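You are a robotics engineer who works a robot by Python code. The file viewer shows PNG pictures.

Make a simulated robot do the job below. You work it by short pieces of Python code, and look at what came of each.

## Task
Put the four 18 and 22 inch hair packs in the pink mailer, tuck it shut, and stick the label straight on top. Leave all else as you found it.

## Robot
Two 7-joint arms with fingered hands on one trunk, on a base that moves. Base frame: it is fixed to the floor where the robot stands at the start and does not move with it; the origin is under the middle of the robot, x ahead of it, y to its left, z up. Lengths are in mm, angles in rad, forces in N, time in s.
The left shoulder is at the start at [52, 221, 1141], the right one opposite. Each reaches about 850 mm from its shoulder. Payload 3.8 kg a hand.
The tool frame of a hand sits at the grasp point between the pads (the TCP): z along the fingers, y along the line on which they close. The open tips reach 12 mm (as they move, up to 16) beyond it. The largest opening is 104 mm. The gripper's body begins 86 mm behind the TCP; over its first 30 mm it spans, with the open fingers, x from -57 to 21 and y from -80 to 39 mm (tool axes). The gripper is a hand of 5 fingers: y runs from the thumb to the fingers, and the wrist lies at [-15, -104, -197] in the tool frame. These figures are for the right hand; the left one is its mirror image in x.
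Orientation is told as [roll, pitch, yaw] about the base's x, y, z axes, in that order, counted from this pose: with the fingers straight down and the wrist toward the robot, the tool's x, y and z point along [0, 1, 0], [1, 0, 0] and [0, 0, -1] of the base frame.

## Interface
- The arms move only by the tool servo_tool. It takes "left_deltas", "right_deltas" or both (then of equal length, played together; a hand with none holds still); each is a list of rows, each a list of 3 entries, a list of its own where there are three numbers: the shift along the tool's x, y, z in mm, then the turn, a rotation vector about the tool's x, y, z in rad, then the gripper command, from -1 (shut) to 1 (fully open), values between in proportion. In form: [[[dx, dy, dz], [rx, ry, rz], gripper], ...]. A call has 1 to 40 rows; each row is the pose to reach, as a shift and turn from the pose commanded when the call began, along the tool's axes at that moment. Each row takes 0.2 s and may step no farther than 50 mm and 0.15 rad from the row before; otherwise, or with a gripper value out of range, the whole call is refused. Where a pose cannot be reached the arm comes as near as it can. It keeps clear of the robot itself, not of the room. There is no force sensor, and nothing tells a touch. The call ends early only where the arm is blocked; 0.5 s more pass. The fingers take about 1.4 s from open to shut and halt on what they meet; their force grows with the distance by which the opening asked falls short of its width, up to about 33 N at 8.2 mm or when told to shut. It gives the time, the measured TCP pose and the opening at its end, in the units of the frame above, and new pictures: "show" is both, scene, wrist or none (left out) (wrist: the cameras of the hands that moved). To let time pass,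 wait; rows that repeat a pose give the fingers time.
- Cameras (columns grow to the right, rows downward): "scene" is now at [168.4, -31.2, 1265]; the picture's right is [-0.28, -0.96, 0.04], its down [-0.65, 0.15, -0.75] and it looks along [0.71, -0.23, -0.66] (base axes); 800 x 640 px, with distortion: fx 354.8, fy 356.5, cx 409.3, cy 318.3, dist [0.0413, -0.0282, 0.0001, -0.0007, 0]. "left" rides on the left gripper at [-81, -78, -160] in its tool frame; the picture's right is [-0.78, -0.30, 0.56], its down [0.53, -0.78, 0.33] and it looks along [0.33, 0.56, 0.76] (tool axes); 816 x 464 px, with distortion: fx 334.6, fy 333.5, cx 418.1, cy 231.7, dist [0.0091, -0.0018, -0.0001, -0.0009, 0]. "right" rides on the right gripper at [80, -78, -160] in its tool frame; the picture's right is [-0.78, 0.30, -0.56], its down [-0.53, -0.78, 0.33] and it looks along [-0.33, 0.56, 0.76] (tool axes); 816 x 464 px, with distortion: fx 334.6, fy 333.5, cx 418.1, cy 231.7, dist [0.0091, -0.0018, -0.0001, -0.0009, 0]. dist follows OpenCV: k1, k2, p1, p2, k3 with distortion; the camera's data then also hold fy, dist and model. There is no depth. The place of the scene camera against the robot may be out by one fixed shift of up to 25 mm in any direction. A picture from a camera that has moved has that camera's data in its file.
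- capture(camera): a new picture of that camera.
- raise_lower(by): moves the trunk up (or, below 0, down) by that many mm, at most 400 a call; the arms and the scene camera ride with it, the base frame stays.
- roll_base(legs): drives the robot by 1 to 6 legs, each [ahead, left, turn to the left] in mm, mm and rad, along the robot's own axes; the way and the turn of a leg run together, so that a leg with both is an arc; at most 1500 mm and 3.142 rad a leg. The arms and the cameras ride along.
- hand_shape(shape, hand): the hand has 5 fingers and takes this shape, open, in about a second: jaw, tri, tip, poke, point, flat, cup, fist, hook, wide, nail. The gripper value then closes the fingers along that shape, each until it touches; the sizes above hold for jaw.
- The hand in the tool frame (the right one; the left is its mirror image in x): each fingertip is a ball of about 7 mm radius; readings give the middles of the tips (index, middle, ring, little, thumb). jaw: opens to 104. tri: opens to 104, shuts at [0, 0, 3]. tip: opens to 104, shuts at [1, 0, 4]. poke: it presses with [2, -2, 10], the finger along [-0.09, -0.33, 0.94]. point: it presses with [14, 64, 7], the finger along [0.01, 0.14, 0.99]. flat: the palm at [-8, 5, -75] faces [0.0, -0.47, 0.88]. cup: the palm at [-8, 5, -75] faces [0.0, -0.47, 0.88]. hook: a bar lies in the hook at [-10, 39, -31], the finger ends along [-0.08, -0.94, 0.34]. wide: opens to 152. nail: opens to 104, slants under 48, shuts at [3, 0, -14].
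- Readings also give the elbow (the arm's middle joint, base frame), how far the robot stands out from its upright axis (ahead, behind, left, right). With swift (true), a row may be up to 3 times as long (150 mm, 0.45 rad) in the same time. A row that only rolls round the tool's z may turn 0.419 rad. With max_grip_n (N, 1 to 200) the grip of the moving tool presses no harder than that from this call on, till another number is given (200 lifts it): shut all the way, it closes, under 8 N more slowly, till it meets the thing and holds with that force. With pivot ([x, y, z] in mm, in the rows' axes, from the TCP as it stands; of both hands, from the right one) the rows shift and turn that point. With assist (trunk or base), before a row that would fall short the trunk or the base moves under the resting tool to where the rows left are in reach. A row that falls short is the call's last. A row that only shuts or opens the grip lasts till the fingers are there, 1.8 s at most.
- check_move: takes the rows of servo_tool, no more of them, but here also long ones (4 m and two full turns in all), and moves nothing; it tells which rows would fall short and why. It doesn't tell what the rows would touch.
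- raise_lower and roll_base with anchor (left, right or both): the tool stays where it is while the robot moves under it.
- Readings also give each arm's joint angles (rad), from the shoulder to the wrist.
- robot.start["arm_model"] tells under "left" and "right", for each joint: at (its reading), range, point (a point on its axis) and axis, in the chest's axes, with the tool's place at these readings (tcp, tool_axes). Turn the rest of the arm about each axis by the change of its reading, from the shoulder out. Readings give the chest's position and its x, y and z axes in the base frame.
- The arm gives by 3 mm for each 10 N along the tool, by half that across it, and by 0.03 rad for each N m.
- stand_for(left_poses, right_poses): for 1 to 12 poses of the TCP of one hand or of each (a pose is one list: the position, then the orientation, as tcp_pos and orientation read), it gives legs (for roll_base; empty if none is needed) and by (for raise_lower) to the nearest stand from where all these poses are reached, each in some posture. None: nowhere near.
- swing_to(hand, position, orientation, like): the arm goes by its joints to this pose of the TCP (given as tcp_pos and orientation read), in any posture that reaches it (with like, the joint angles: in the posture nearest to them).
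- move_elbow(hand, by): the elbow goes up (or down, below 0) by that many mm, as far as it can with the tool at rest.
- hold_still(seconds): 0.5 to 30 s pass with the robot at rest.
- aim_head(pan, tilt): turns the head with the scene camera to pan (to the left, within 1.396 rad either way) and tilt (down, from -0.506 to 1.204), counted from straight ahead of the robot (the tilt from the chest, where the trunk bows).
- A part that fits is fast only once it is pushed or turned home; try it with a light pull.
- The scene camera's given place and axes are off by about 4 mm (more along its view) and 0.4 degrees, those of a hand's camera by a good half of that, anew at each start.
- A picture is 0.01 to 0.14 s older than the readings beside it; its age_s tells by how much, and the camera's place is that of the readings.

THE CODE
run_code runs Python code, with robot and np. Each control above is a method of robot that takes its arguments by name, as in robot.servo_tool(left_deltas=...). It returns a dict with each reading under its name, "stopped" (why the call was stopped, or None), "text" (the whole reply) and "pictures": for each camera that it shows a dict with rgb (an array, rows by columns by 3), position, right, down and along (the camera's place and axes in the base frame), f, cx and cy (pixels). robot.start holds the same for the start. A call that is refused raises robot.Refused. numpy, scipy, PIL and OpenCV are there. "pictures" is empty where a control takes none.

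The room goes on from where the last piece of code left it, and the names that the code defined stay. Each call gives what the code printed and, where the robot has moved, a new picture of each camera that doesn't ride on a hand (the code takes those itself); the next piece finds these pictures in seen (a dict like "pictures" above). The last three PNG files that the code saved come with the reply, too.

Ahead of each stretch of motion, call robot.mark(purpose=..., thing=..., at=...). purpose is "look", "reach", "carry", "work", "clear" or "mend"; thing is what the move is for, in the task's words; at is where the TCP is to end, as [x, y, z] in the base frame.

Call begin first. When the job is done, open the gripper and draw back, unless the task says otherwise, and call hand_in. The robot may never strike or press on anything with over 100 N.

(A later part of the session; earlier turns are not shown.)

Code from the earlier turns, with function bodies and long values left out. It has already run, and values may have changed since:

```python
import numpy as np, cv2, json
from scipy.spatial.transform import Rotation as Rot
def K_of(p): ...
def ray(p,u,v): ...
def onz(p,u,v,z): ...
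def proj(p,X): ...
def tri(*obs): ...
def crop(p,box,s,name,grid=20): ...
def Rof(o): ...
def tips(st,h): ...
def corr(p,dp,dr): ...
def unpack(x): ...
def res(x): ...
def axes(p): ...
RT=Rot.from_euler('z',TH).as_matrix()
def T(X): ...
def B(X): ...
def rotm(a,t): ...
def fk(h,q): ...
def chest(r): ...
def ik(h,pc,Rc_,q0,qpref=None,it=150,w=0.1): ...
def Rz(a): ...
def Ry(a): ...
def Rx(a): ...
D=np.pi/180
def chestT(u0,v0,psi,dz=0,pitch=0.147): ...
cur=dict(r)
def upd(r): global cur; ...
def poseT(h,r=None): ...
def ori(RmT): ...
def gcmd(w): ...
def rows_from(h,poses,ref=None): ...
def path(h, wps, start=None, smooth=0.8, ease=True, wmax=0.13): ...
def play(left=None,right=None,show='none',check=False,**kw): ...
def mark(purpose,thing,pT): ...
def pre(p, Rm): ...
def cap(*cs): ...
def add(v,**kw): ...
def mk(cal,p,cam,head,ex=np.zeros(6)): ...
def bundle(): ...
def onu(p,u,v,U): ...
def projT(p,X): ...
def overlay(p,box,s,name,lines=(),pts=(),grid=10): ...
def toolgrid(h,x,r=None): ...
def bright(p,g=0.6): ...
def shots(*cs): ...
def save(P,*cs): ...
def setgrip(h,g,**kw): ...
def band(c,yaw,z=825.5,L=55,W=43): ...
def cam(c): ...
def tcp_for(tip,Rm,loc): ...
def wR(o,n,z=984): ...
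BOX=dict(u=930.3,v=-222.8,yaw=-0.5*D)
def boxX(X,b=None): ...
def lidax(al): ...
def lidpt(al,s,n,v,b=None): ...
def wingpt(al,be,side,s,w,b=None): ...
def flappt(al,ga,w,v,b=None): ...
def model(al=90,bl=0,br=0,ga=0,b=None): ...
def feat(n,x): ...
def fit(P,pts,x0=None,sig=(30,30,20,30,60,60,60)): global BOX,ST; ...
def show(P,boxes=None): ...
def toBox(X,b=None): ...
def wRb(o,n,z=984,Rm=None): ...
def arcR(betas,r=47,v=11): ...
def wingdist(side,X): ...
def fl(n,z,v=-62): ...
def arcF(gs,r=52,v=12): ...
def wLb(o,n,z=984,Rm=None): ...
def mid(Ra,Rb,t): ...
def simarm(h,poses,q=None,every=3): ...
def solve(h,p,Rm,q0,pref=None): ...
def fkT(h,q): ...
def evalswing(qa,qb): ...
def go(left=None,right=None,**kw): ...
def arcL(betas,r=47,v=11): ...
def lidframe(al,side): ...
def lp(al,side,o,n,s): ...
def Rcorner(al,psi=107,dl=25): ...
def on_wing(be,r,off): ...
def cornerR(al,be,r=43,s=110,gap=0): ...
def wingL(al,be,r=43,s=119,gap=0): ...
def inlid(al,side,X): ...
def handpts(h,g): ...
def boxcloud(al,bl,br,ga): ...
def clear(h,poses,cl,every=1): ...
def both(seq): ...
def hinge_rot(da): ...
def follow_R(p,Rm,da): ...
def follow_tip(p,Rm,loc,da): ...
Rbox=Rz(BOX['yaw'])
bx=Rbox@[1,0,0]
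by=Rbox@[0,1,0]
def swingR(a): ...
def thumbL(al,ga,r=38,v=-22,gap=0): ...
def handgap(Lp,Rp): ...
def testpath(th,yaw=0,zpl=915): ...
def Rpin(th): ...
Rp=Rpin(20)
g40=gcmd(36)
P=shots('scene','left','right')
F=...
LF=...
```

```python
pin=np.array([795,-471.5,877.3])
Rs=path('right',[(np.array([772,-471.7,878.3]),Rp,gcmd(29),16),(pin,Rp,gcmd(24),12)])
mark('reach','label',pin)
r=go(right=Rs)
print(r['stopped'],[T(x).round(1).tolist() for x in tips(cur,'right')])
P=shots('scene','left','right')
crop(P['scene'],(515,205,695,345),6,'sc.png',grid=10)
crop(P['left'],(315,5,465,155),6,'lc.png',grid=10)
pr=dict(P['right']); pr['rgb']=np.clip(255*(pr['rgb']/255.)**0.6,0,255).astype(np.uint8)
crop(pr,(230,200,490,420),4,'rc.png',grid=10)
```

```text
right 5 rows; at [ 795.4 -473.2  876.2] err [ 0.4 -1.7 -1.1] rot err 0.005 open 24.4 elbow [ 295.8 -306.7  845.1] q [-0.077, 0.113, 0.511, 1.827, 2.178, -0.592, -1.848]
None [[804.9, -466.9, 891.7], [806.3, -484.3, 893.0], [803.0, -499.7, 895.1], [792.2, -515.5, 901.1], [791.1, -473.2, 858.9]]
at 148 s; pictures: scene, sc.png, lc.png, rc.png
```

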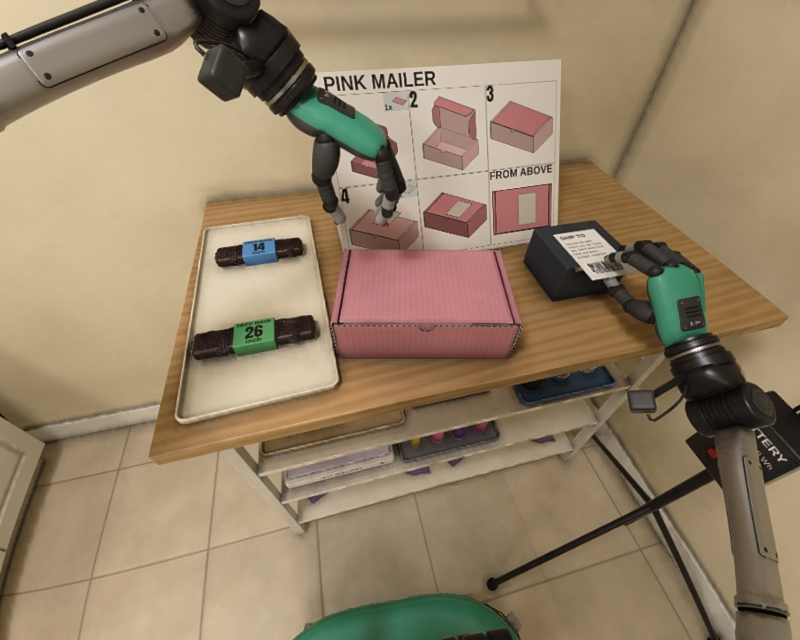

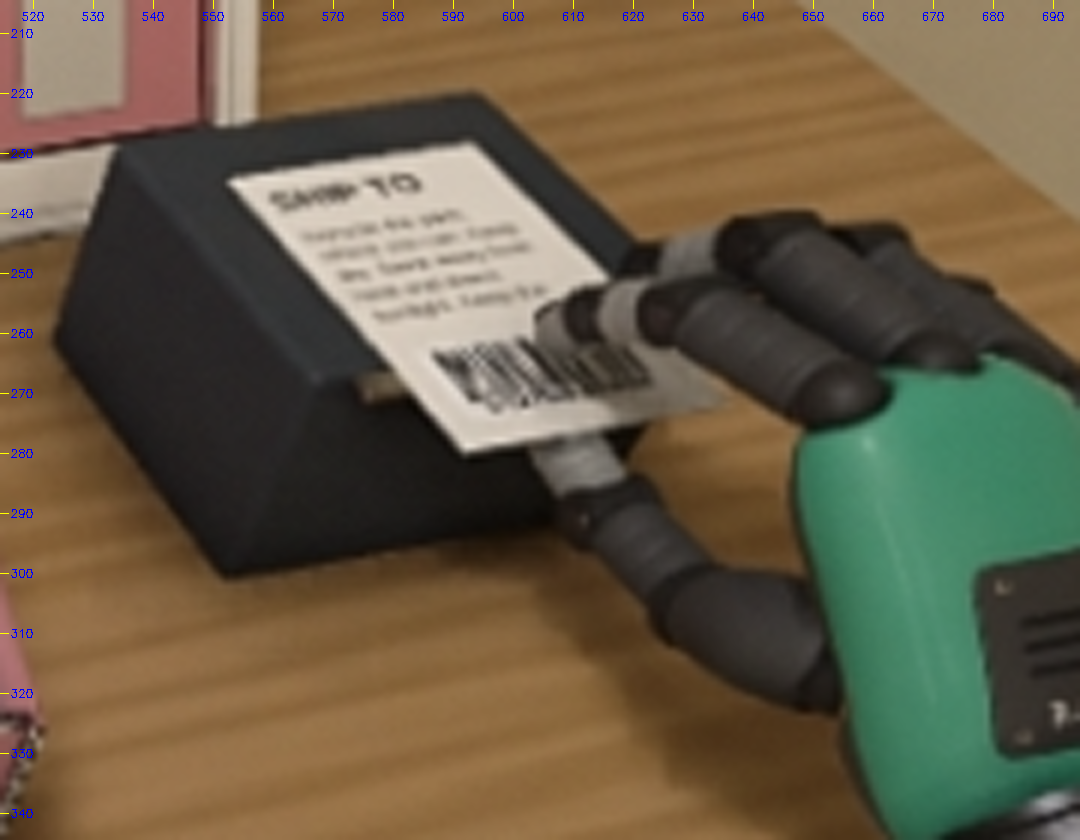

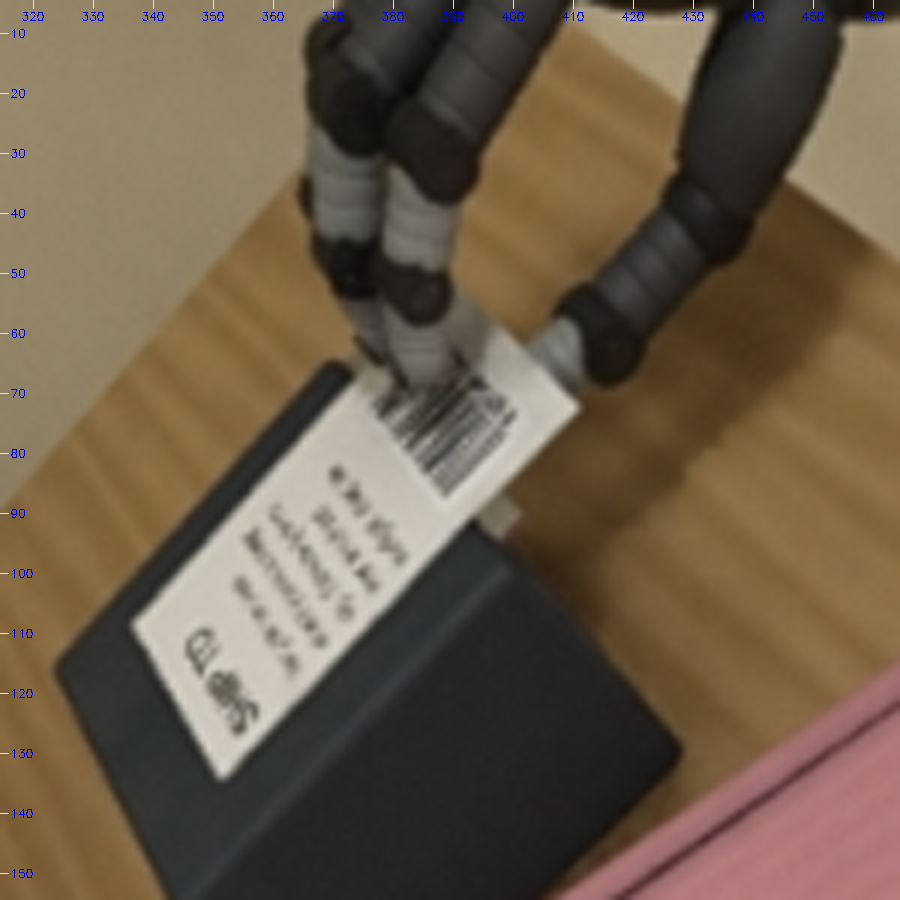

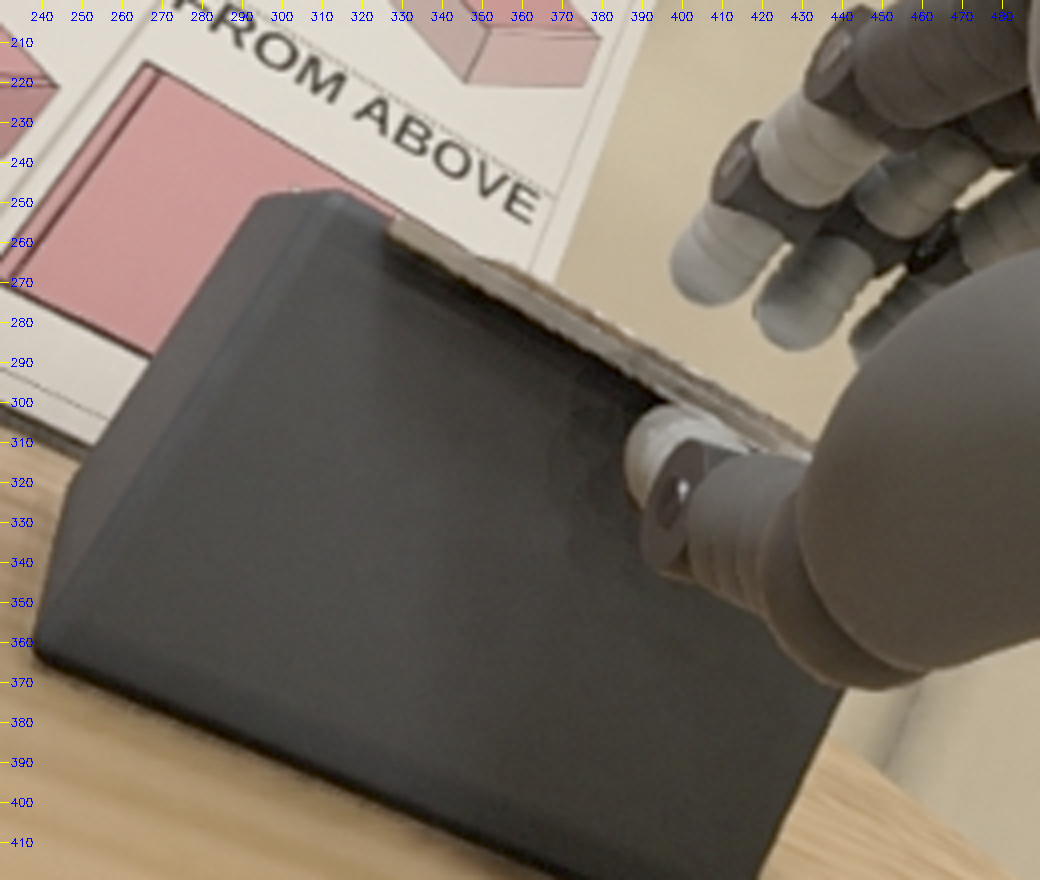

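```python
r=setgrip('right',-1,max_grip_n=12)
print([T(x).round(1).tolist() for x in tips(cur,'right')],poseT('right')[0])
P=shots('scene','left','right')
def lab3(P,bs=(515,205,695,345),bl=(315,5,465,155),br=(230,200,490,420)):
    crop(P['scene'],bs,max(2,int(1100/(bs[2]-bs[0]))),'sc.png',grid=10 if bs[2]-bs[0]<220 else 20)
    crop(P['left'],bl,max(2,int(1000/(bl[2]-bl[0]))),'lc.png',grid=10 if bl[2]-bl[0]<220 else 20)
    pr=dict(P['right']); pr['rgb']=np.clip(255*(pr['rgb']/255.)**0.7,0,255).astype(np.uint8)
    crop(pr,br,max(2,int(1100/(br[2]-br[0]))),'rc.png',grid=20)
lab3(P)
```

```text
right opening 0.0 [[5.7, 3.9, 4.0], [-11.5, 4.3, 3.0], [-27.9, 2.4, 0.3], [-43.2, 1.7, -11.7], [0.3, -9.2, 3.3]]
[[800.5, -466.9, 882.0], [799.8, -484.1, 882.8], [796.6, -500.5, 881.9], [785.1, -515.9, 885.4], [795.5, -472.4, 869.9]] [ 795.5 -472.6  879.7]
at 149 s; pictures: scene, sc.png, lc.png, rc.png
```

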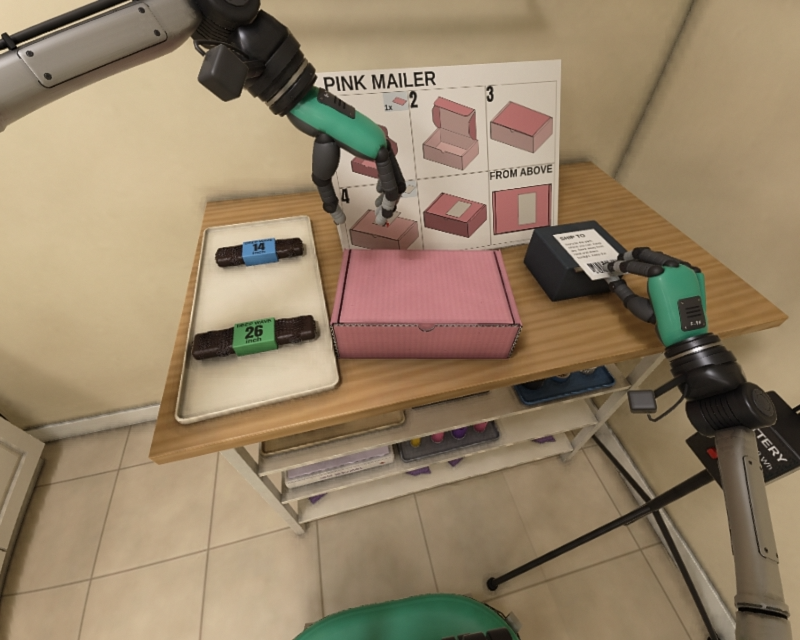

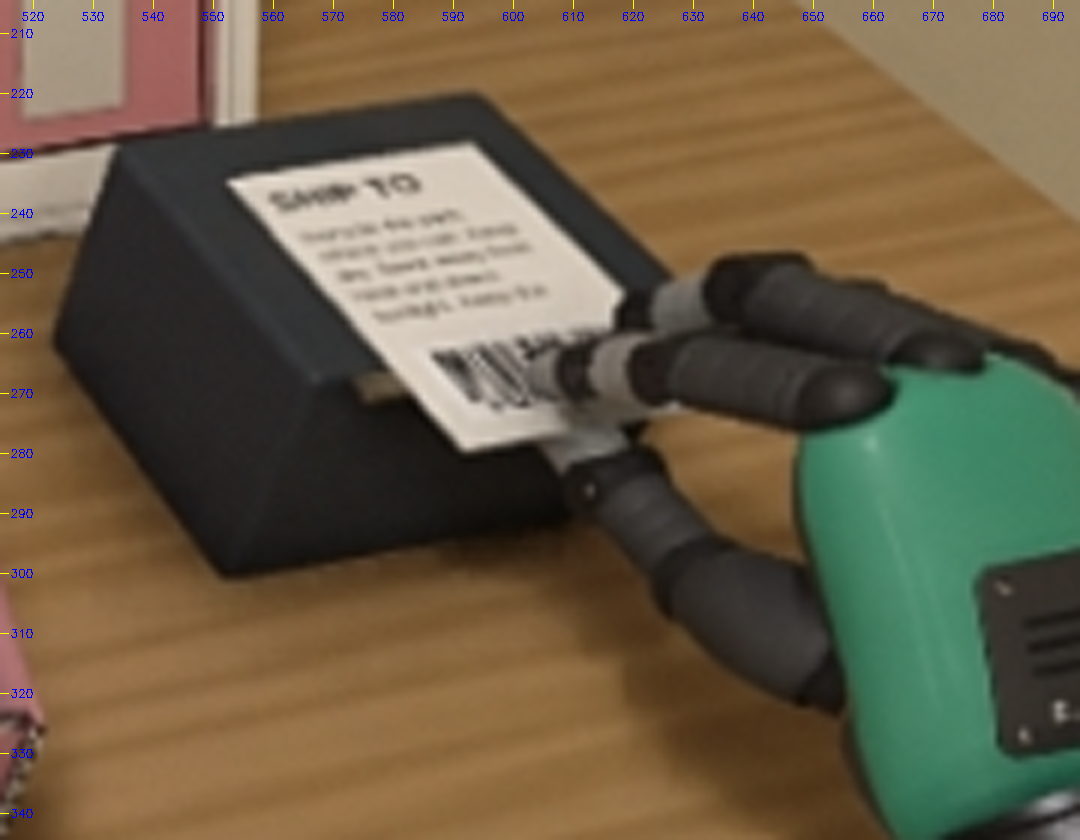

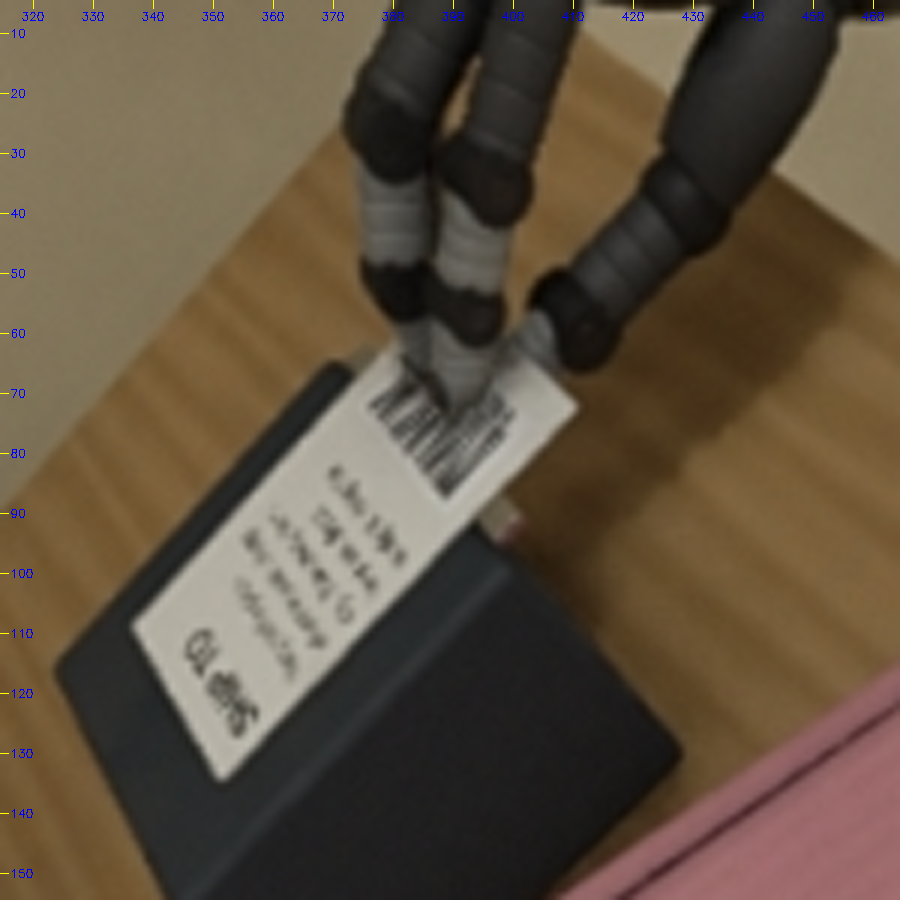

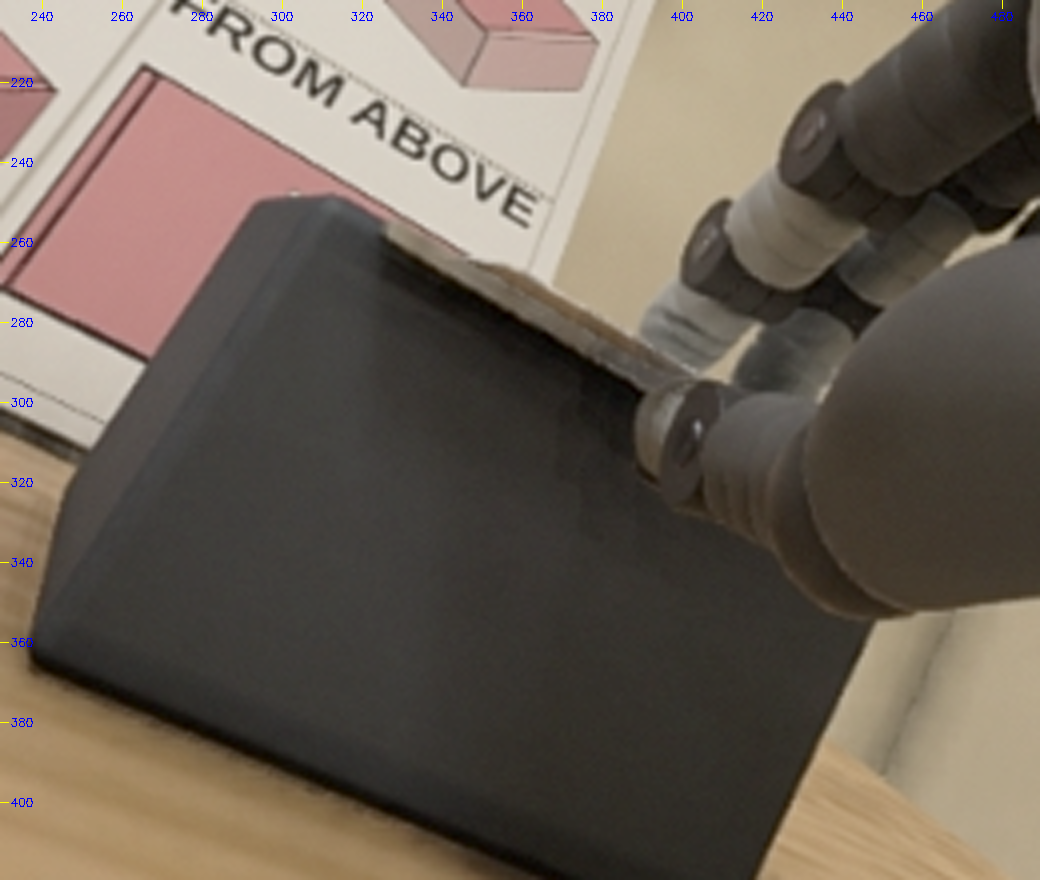

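```python
p1,R1=poseT('right')
Rp2=Rpin(21)
Rs=path('right',[(p1+[0.5,0,12],Rp,-1,5),(p1+[3,0,27],Rp,-1,8),(p1+[6,0,42],Rp2,-1,9),(p1+[4,3,70],Rp2,-1,12)])
mark('carry','label',Rs[-1][0])
r=go(right=Rs)
print(r['stopped'],r['right_fingertips'])
P=shots('scene','left','right')
lab3(P,(515,165,715,325),(280,0,480,190),(200,140,520,440))
```

```text
right 10 rows; at [ 800.3 -470.2  948.2] err [ 0.9 -0.5 -1.5] rot err 0.007 open 0.0 elbow [ 278.8 -363.8  862.6] q [-0.154, 0.325, 0.445, 2.021, 2.112, -0.328, -1.583]
None [[5.7, 3.9, 4.0], [-11.4, 4.0, 3.6], [-27.6, 0.1, -1.7], [-42.9, 0.9, -12.2], [-0.2, -6.8, 1.1]]
at 152 s; pictures: scene, sc.png, lc.png, rc.png
```

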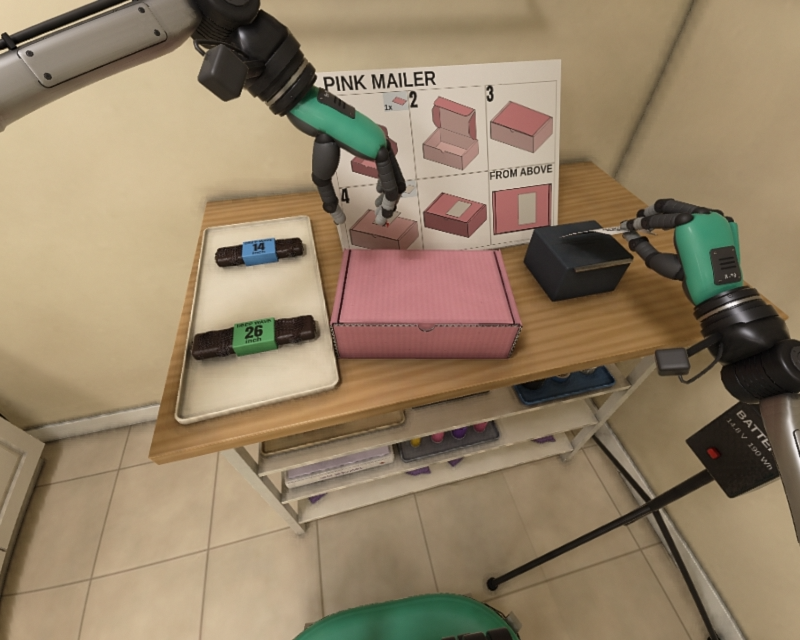

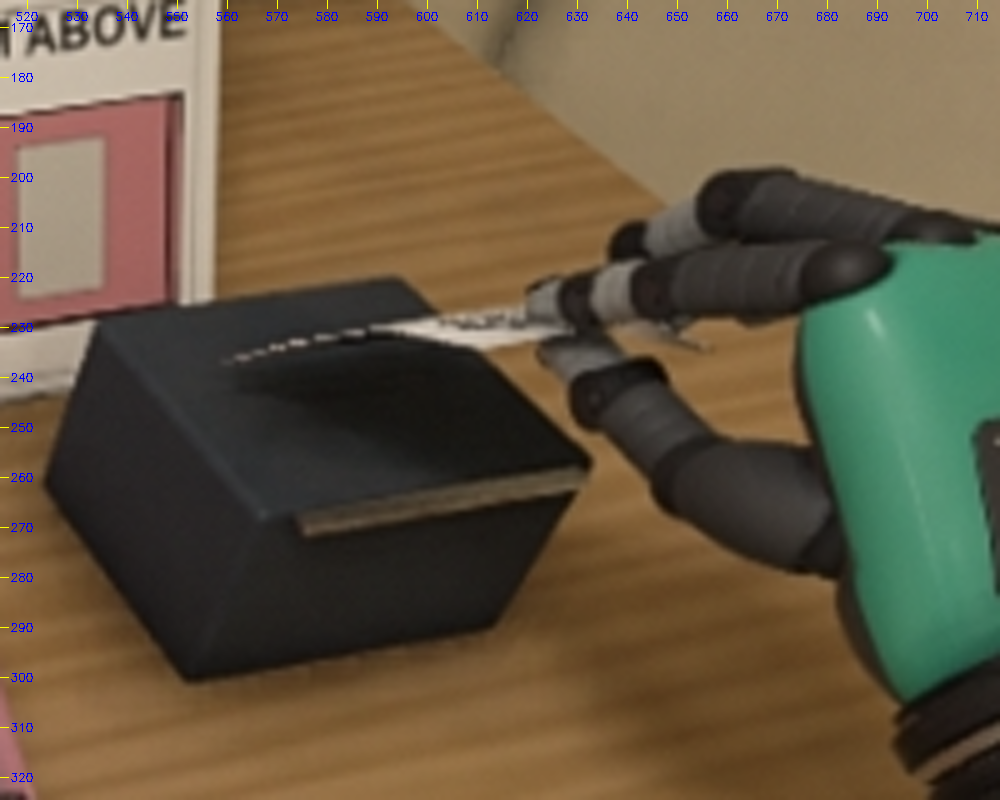

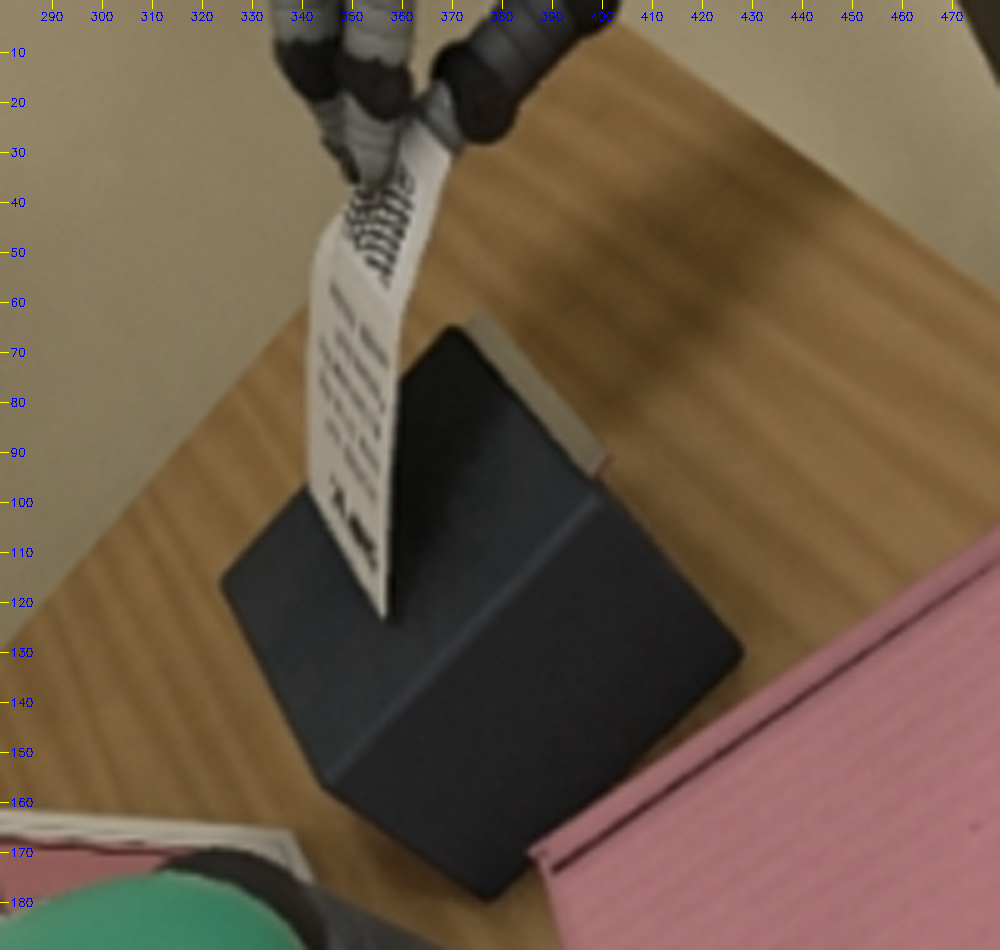

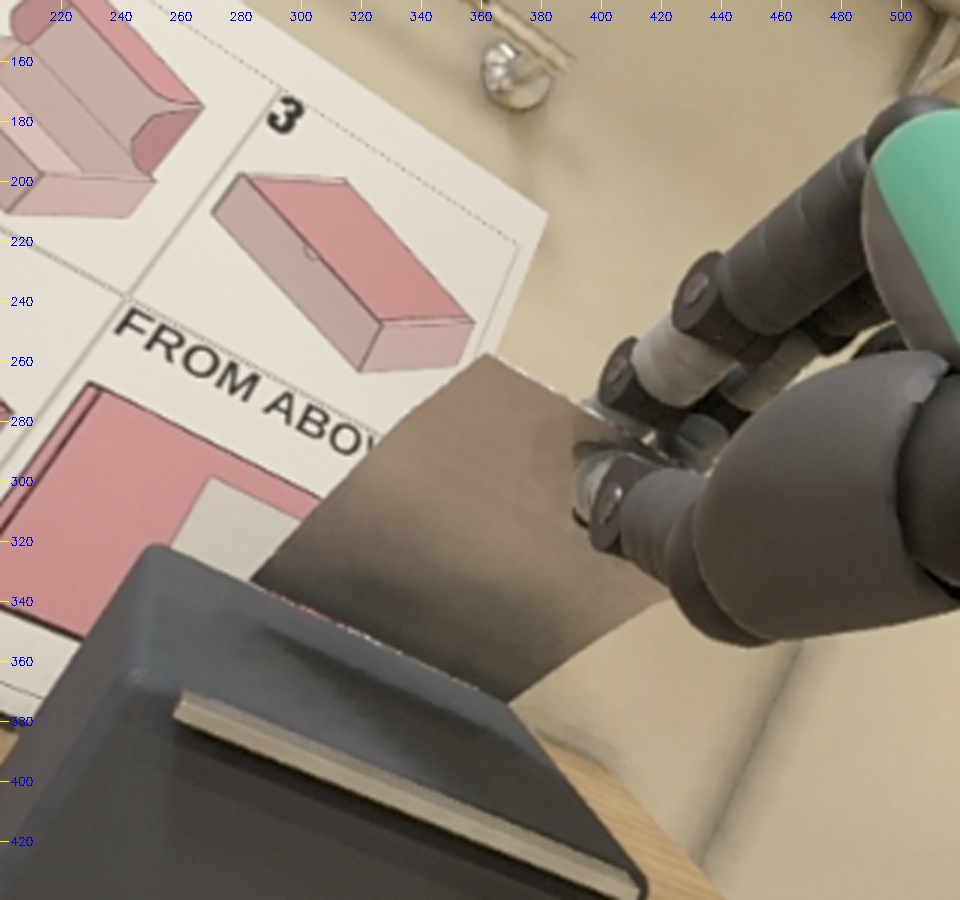

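```python
pT,RT_=poseT('right')
G={'FL':[('scene',559.3,237),('left',356.8,123.8),('right',283,332.8)],'FR':[('left',341,97.5),('right',369,374)],'NL':[('scene',611.5,234),('left',369.7,30.5),('right',362.3,257)]}
LAB={}
for k,o in G.items():
    X,e=tri(*[(P[c],u,v) for c,u,v in o]); X=T(X); LAB[k]=RT_.T@(X-pT); print(k,X.round(1),(X-pT).round(1),'tool',LAB[k].round(1),np.round(e,1))
print(np.linalg.norm(LAB['FL']-LAB['FR']),np.linalg.norm(LAB['FL']-LAB['NL']))
print(pT,Rot.from_matrix(RT_@Rp2.T).as_rotvec()/D)
```

```text
FL [ 883.7 -434.5  883.1] [ 83.3  35.6 -65.1] tool [ 36.1 -31.3 100.9] [0.3 1.1 1.4]
FR [ 882.7 -511.1  883.6] [ 82.4 -40.9 -64.6] tool [-40.5 -31.  100.2] [0.4 0.4]
NL [ 792.4 -433.1  950.7] [-8.  37.1  2.5] tool [37.  -0.6 -8.5] [0.6 0.3 0.8]
76.59018547339664 113.65247158265947
[ 800.3 -470.2  948.2] [ 0.  -0.2 -0.4]
at 152 s; pictures: none, as the robot has not moved
```

```python
XF,VL,ZL=-21.,-18.,877.
def RLab(th): return Rbox@Rz(0.4*D)@Rpin(th)
def laypos(h,slack=0,L=105.3): return boxX([XF-np.sqrt(L*L-h*h)+slack,VL+2.1,ZL+h])
def carry(th):
    Rl=RLab(th); fe=Rl@(LAB['FL']+LAB['FR'])/2
    pH=boxX([XF,VL,ZL+12])-fe
    return path('right',[(pT+[0,25,18],mid(RT_,Rl,.1),-1,16),(np.array([803,-270,968.]),mid(RT_,Rl,.85),-1,32),(pH,Rl,-1,16)]),pH,Rl
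for th in (21,24):
    Cs,pH,Rl=carry(th)
    W=Cs+[(laypos(h),Rl,-1) for h in (65,55,45,33)]+[(laypos(33)-bx*30,Rl,-1),(laypos(33)-bx*45-by*100+[0,0,30],Rl,-1)]
    print(th,len(Cs),toBox(pH).round(1),play(right=W,check=True).split('\n')[:-1]); simarm('right',W)
print(handgap([(*poseT('left'),g40)],Cs))
```

```text
21 14 [-103.7  -16.4  954.1] ['every row is in reach']
0 [-0.16, 0.34, 0.43, 2.03, 2.1, -0.3, -1.57] 0.0 elbow [ 276. -364.  862.] wrist [ 579. -479.  924.]
3 [-0.24, 0.41, 0.26, 2.21, 2.01, 0.0, -1.52] 0.0 elbow [ 258. -377.  873.] wrist [ 579. -411.  939.]
6 [-0.2, 0.42, -0.1, 2.32, 1.95, 0.4, -1.7] 0.0 elbow [ 268. -372.  868.] wrist [ 581. -299.  940.]
9 [-0.13, 0.27, -0.35, 2.3, 1.78, 0.55, -1.81] 0.0 elbow [ 286. -324.  848.] wrist [ 585. -217.  937.]
12 [-0.09, 0.17, -0.48, 2.23, 1.63, 0.61, -1.8] 0.0 elbow [ 296. -295.  842.] wrist [ 588. -169.  928.]
15 [-0.11, 0.2, -0.51, 2.18, 1.51, 0.65, -1.67] 0.0 elbow [ 289. -300.  843.] wrist [ 582. -162.  905.]
18 [-0.22, 0.27, -0.58, 2.21, 1.36, 0.74, -1.53] 0.0 elbow [ 258. -316.  854.] wrist [ 543. -152.  883.]
19 [-0.46, 0.52, -0.28, 2.45, 1.51, 0.7, -1.42] 0.0 elbow [ 207. -387.  902.] wrist [ 504. -246.  913.]
24 14 [-100.2  -16.4  958.4] ['every row is in reach']
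0 [-0.16, 0.34, 0.43, 2.03, 2.1, -0.3, -1.57] 0.0 elbow [ 276. -364.  863.] wrist [ 579. -479.  924.]
3 [-0.25, 0.46, 0.25, 2.21, 2.02, 0.05, -1.49] 0.0 elbow [ 256. -391.  881.] wrist [ 578. -411.  942.]
6 [-0.18, 0.55, -0.13, 2.34, 2.05, 0.51, -1.71] 0.0 elbow [ 275. -405.  882.] wrist [ 580. -300.  948.]
9 [-0.06, 0.39, -0.4, 2.33, 1.94, 0.68, -1.88] 0.0 elbow [ 303. -359.  855.] wrist [ 585. -217.  949.]
12 [-0.01, 0.28, -0.53, 2.26, 1.83, 0.74, -1.91] 0.0 elbow [ 318. -325.  844.] wrist [ 590. -170.  944.]
15 [-0.05, 0.29, -0.57, 2.21, 1.69, 0.76, -1.78] 0.0 elbow [ 304. -326.  845.] wrist [ 581. -162.  917.]
18 [-0.16, 0.34, -0.62, 2.24, 1.53, 0.82, -1.65] 0.0 elbow [ 272. -336.  855.] wrist [ 542. -152.  895.]
19 [-0.42, 0.63, -0.31, 2.48, 1.68, 0.79, -1.53] 1.7 elbow [ 221. -415.  911.] wrist [ 503. -246.  924.]
[286, 275, 258, 231, 201, 172, 143, 115, 93, 79, 65, 53, 44, 41]
at 152 s; pictures: scene
```

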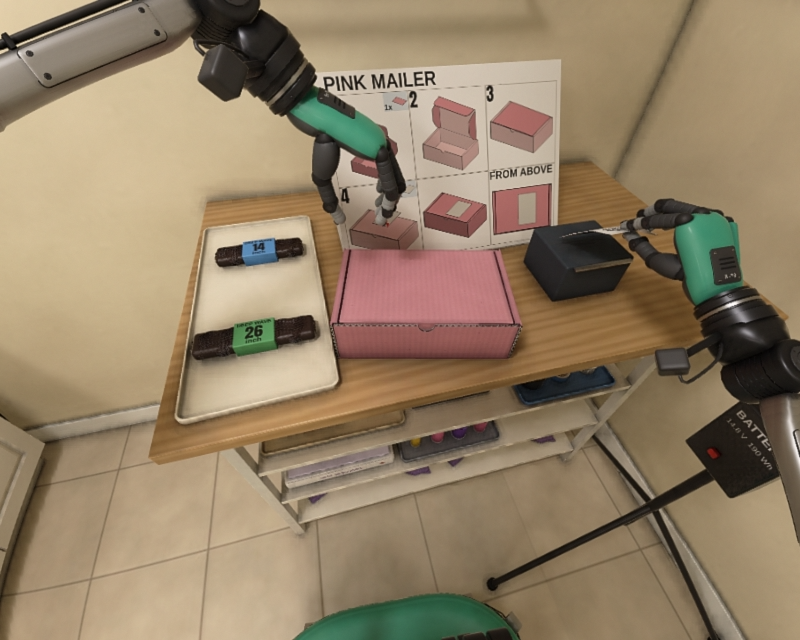

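```python
Cs,pH,Rl=carry(22)
mark('carry','label',pH)
r=go(right=Cs)
print(r['stopped'],r['right_fingertips'])
P=shots('scene','left','right')
lab3(P,(330,190,530,350),(360,60,680,400),(160,140,520,464))
```

```text
right 14 rows; at [ 807.7 -200.8  955.8] err [-0.8  0.4  0.3] rot err 0.011 open 0.0 elbow [ 307.2 -307.8  844.8] q [-0.052, 0.218, -0.524, 2.243, 1.71, 0.684, -1.859]
None [[5.7, 3.9, 4.0], [-11.6, 4.5, 4.7], [-27.6, 0.1, -1.7], [-42.9, 0.9, -12.2], [0.8, -6.9, 2.2]]
at 155 s; pictures: scene, sc.png, lc.png, rc.png
```

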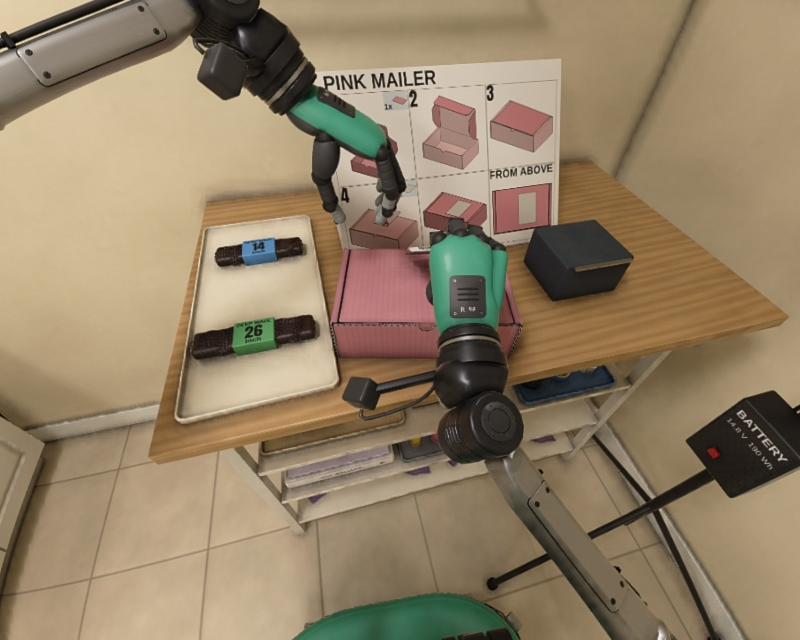

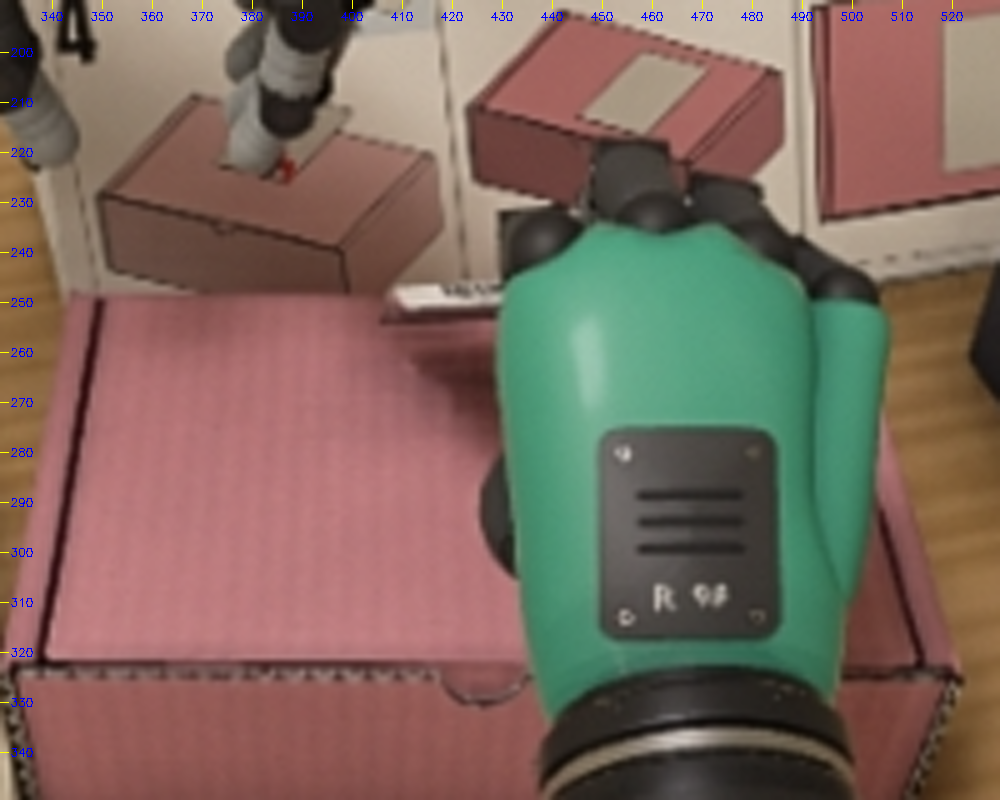

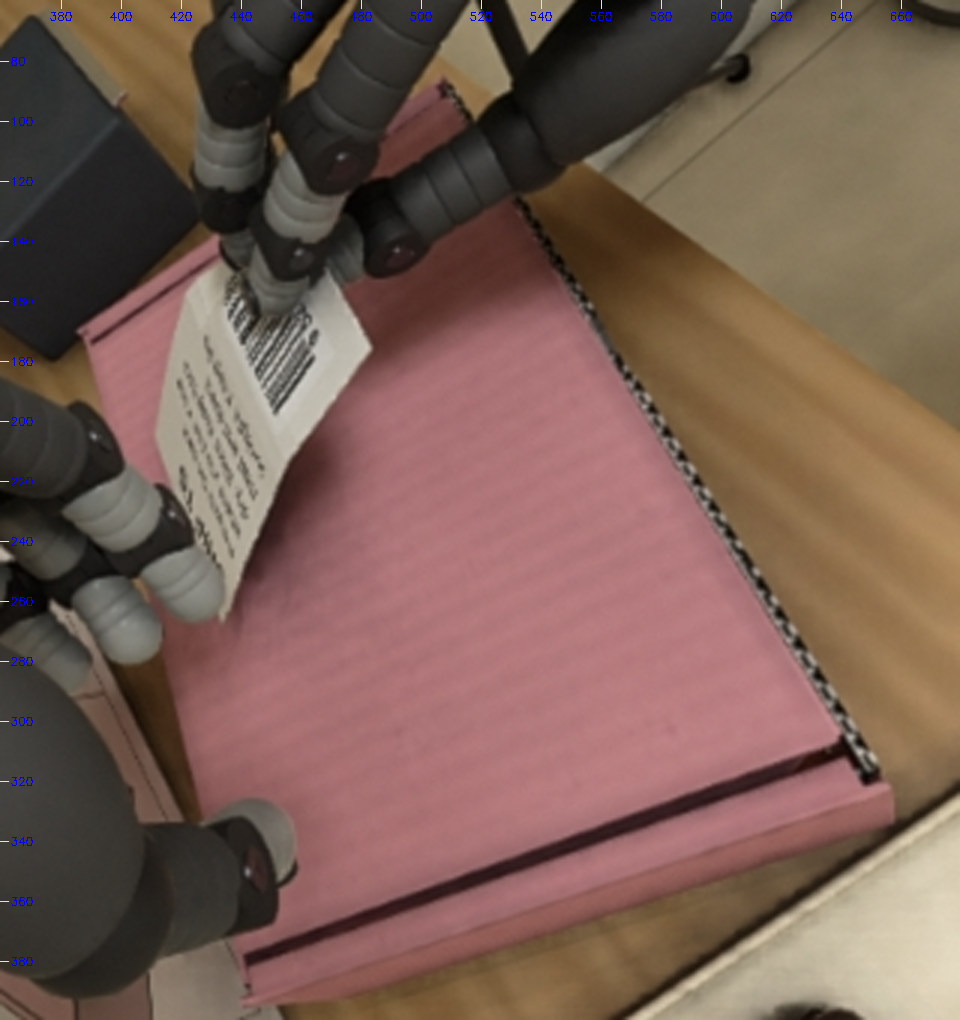

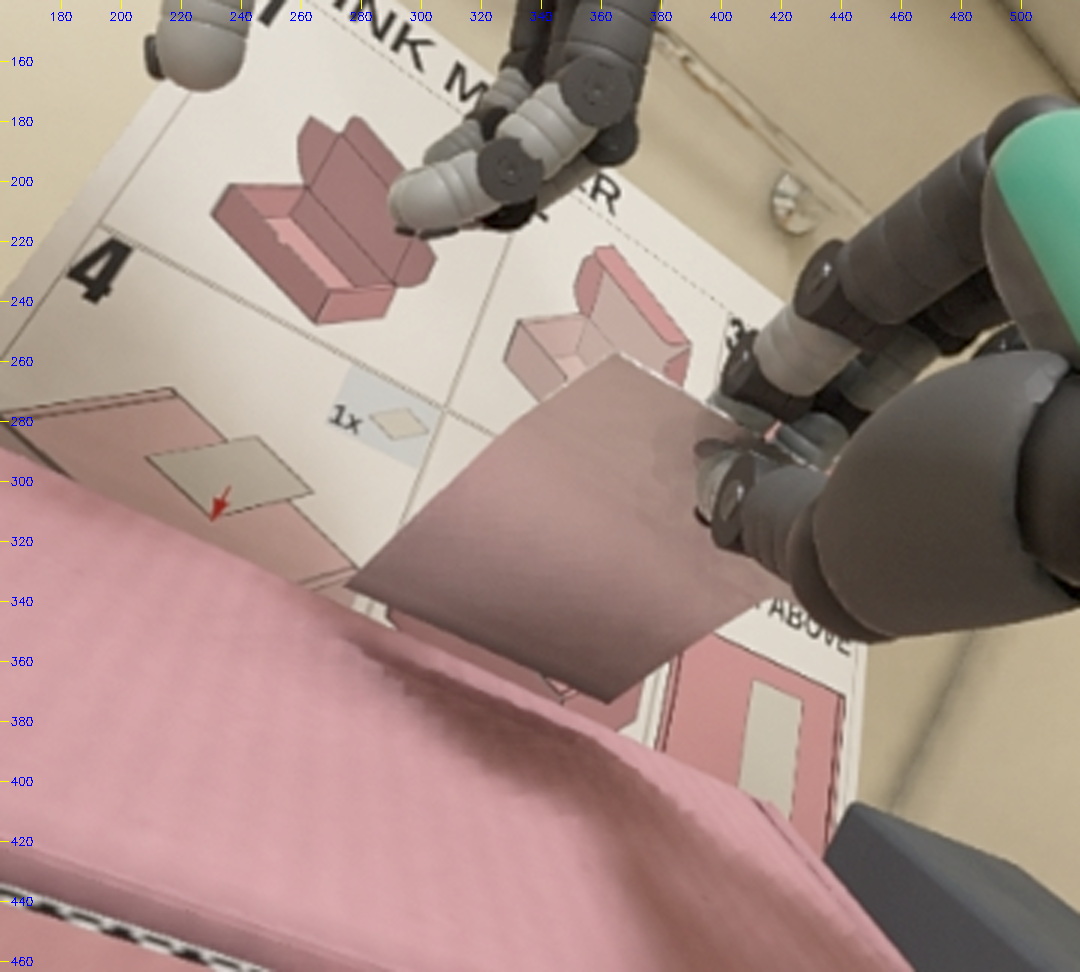

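```python
pT,RT_=poseT('right')
G={'FL':[('scene',405.7,254),('left',433.5,266.5),('right',274.5,335)],'NL':[('scene',410.2,251.5),('left',483.6,176),('right',365.5,257)]}
for k,o in G.items():
    X,e=tri(*[(P[c],u,v) for c,u,v in o]); X=T(X); LAB[k]=RT_.T@(X-pT); print(k,toBox(X).round(1),'tool',LAB[k].round(1),np.round(e,1))
    X,e=tri(*[(P[c],u,v) for c,u,v in o[1:]]); print('   hand cams only',toBox(T(X)).round(1),np.round(e,1))
FLb=toBox(pT+RT_@LAB['FL'])
o,d=ray(P['right'],362.8,373.8); o=toBox(T(o)); d=Rz(BOX['yaw']).T@RT.T@d
for t in np.arange(240,330,0.25):
    X=o+t*d
    if abs(np.linalg.norm(X-FLb)-76.3)<0.09: print('FR',X.round(1))
print(toBox(pT),Rot.from_matrix(RT_@Rl.T).as_rotvec()/D)
lines=[[lidpt(0,s,1*-1,v) for s,v in [(2.5,113),(155,113),(155,-113),(2.5,-113),(2.5,113)]]]
overlay(P['left'],(360,60,680,400),3,'lo.png',lines,grid=20)
overlay(P['right'],(160,240,520,464),3,'ro.png',lines,grid=20)
```

```text
FL [-28.   26.  886.9] tool [ 41.4 -34.5  96.5] [0.8 1.6 1.2]
   hand cams only [-27.8  25.5 886.4] [1.3 1.3]
NL [-114.2   21.6  958.8] tool [ 37.9  -1.1 -10.7] [1.3 0.9 0.6]
   hand cams only [-113.7   20.7  958.8] [0.1 0.1]
FR [-20.8 -49.9 886.3]
[-103.5  -16.2  955.8] [-0.   0.5  0.3]
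at 155 s; pictures: lo.png, ro.png
```

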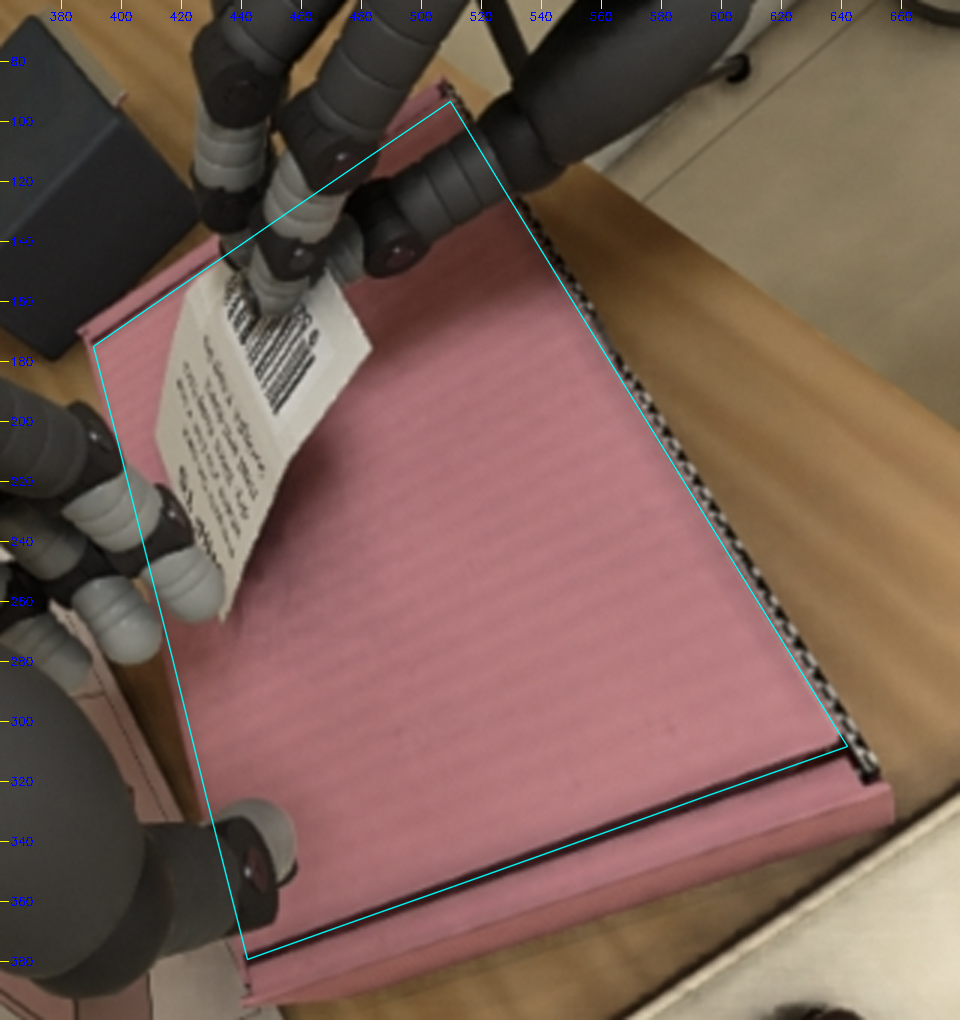

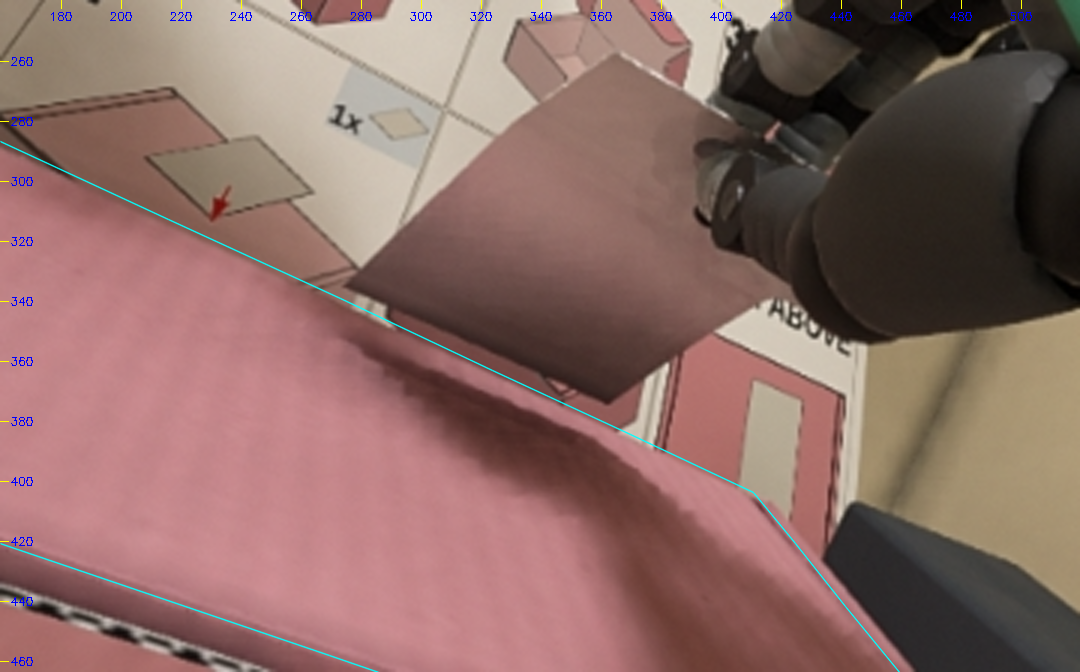

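```python
X,e=tri((P['left'],411.5,205),(P['right'],362.8,373.8)); LAB['FR']=RT_.T@(T(X)-pT); print('FR',toBox(T(X)).round(1),e)
a=toBox(T(onz(P['left'],483.6,176,958.8))); b=toBox(T(onz(P['left'],469.3,151,958.8))); print(a,b,np.degrees(np.arctan2(b[0]-a[0],a[1]-b[1])))
crop(P['left'],(400,130,500,280),7,'lc.png',grid=10)
```

```text
FR [-23.1 -49.2 886.9] [0.28930444496902863, 0.28930444496939406]
[-113.7   20.6  958.8] [-111.9   -3.9  958.8] 4.331144281393899
at 155 s; pictures: lc.png
```

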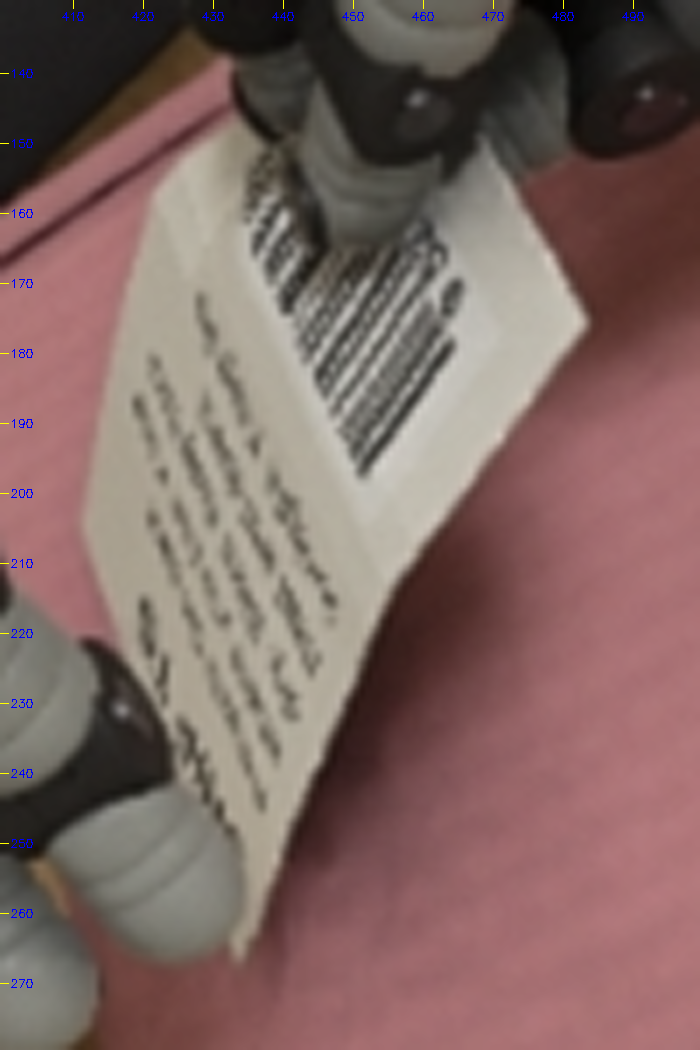

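```python
Rl=Rz(-3.5*D)@RT_
fe=Rl@(LAB['FL']+LAB['FR'])/2
pH=boxX([XF,VL+1,ZL+4])-fe
print(toBox(pH),fe,np.linalg.norm(fe))
mark('carry','label',laypos(33))
r=go(right=[(pT+(pH-pT)*t,mid(RT_,Rl,t),-1) for t in (.3,.7,1)])
print(r['stopped'],r['right_fingertips'])
P=shots('scene','left','right')
crop(P['left'],(390,130,500,280),7,'lc.png',grid=10)
crop(P['right'],(250,240,450,400),5,'rc.png',grid=10)
crop(P['scene'],(390,230,450,290),12,'sc.png',grid=10)
```

```text
[-99.  -16.8 949.9] [ 75.7 -18.8 -68.9] 104.08161376580561
right 3 rows; at [ 810.9 -202.6  949. ] err [-1.  -0.1 -0.9] rot err 0.005 open 0.0 elbow [ 317.5 -312.3  841.8] q [0.0, 0.234, -0.576, 2.19, 1.667, 0.799, -1.82]
None [[5.7, 3.9, 4.0], [-12.3, 5.6, 4.0], [-27.6, 0.1, -1.7], [-42.9, 0.9, -12.2], [0.8, -6.9, 2.2]]
at 156 s; pictures: scene, lc.png, rc.png, sc.png
```

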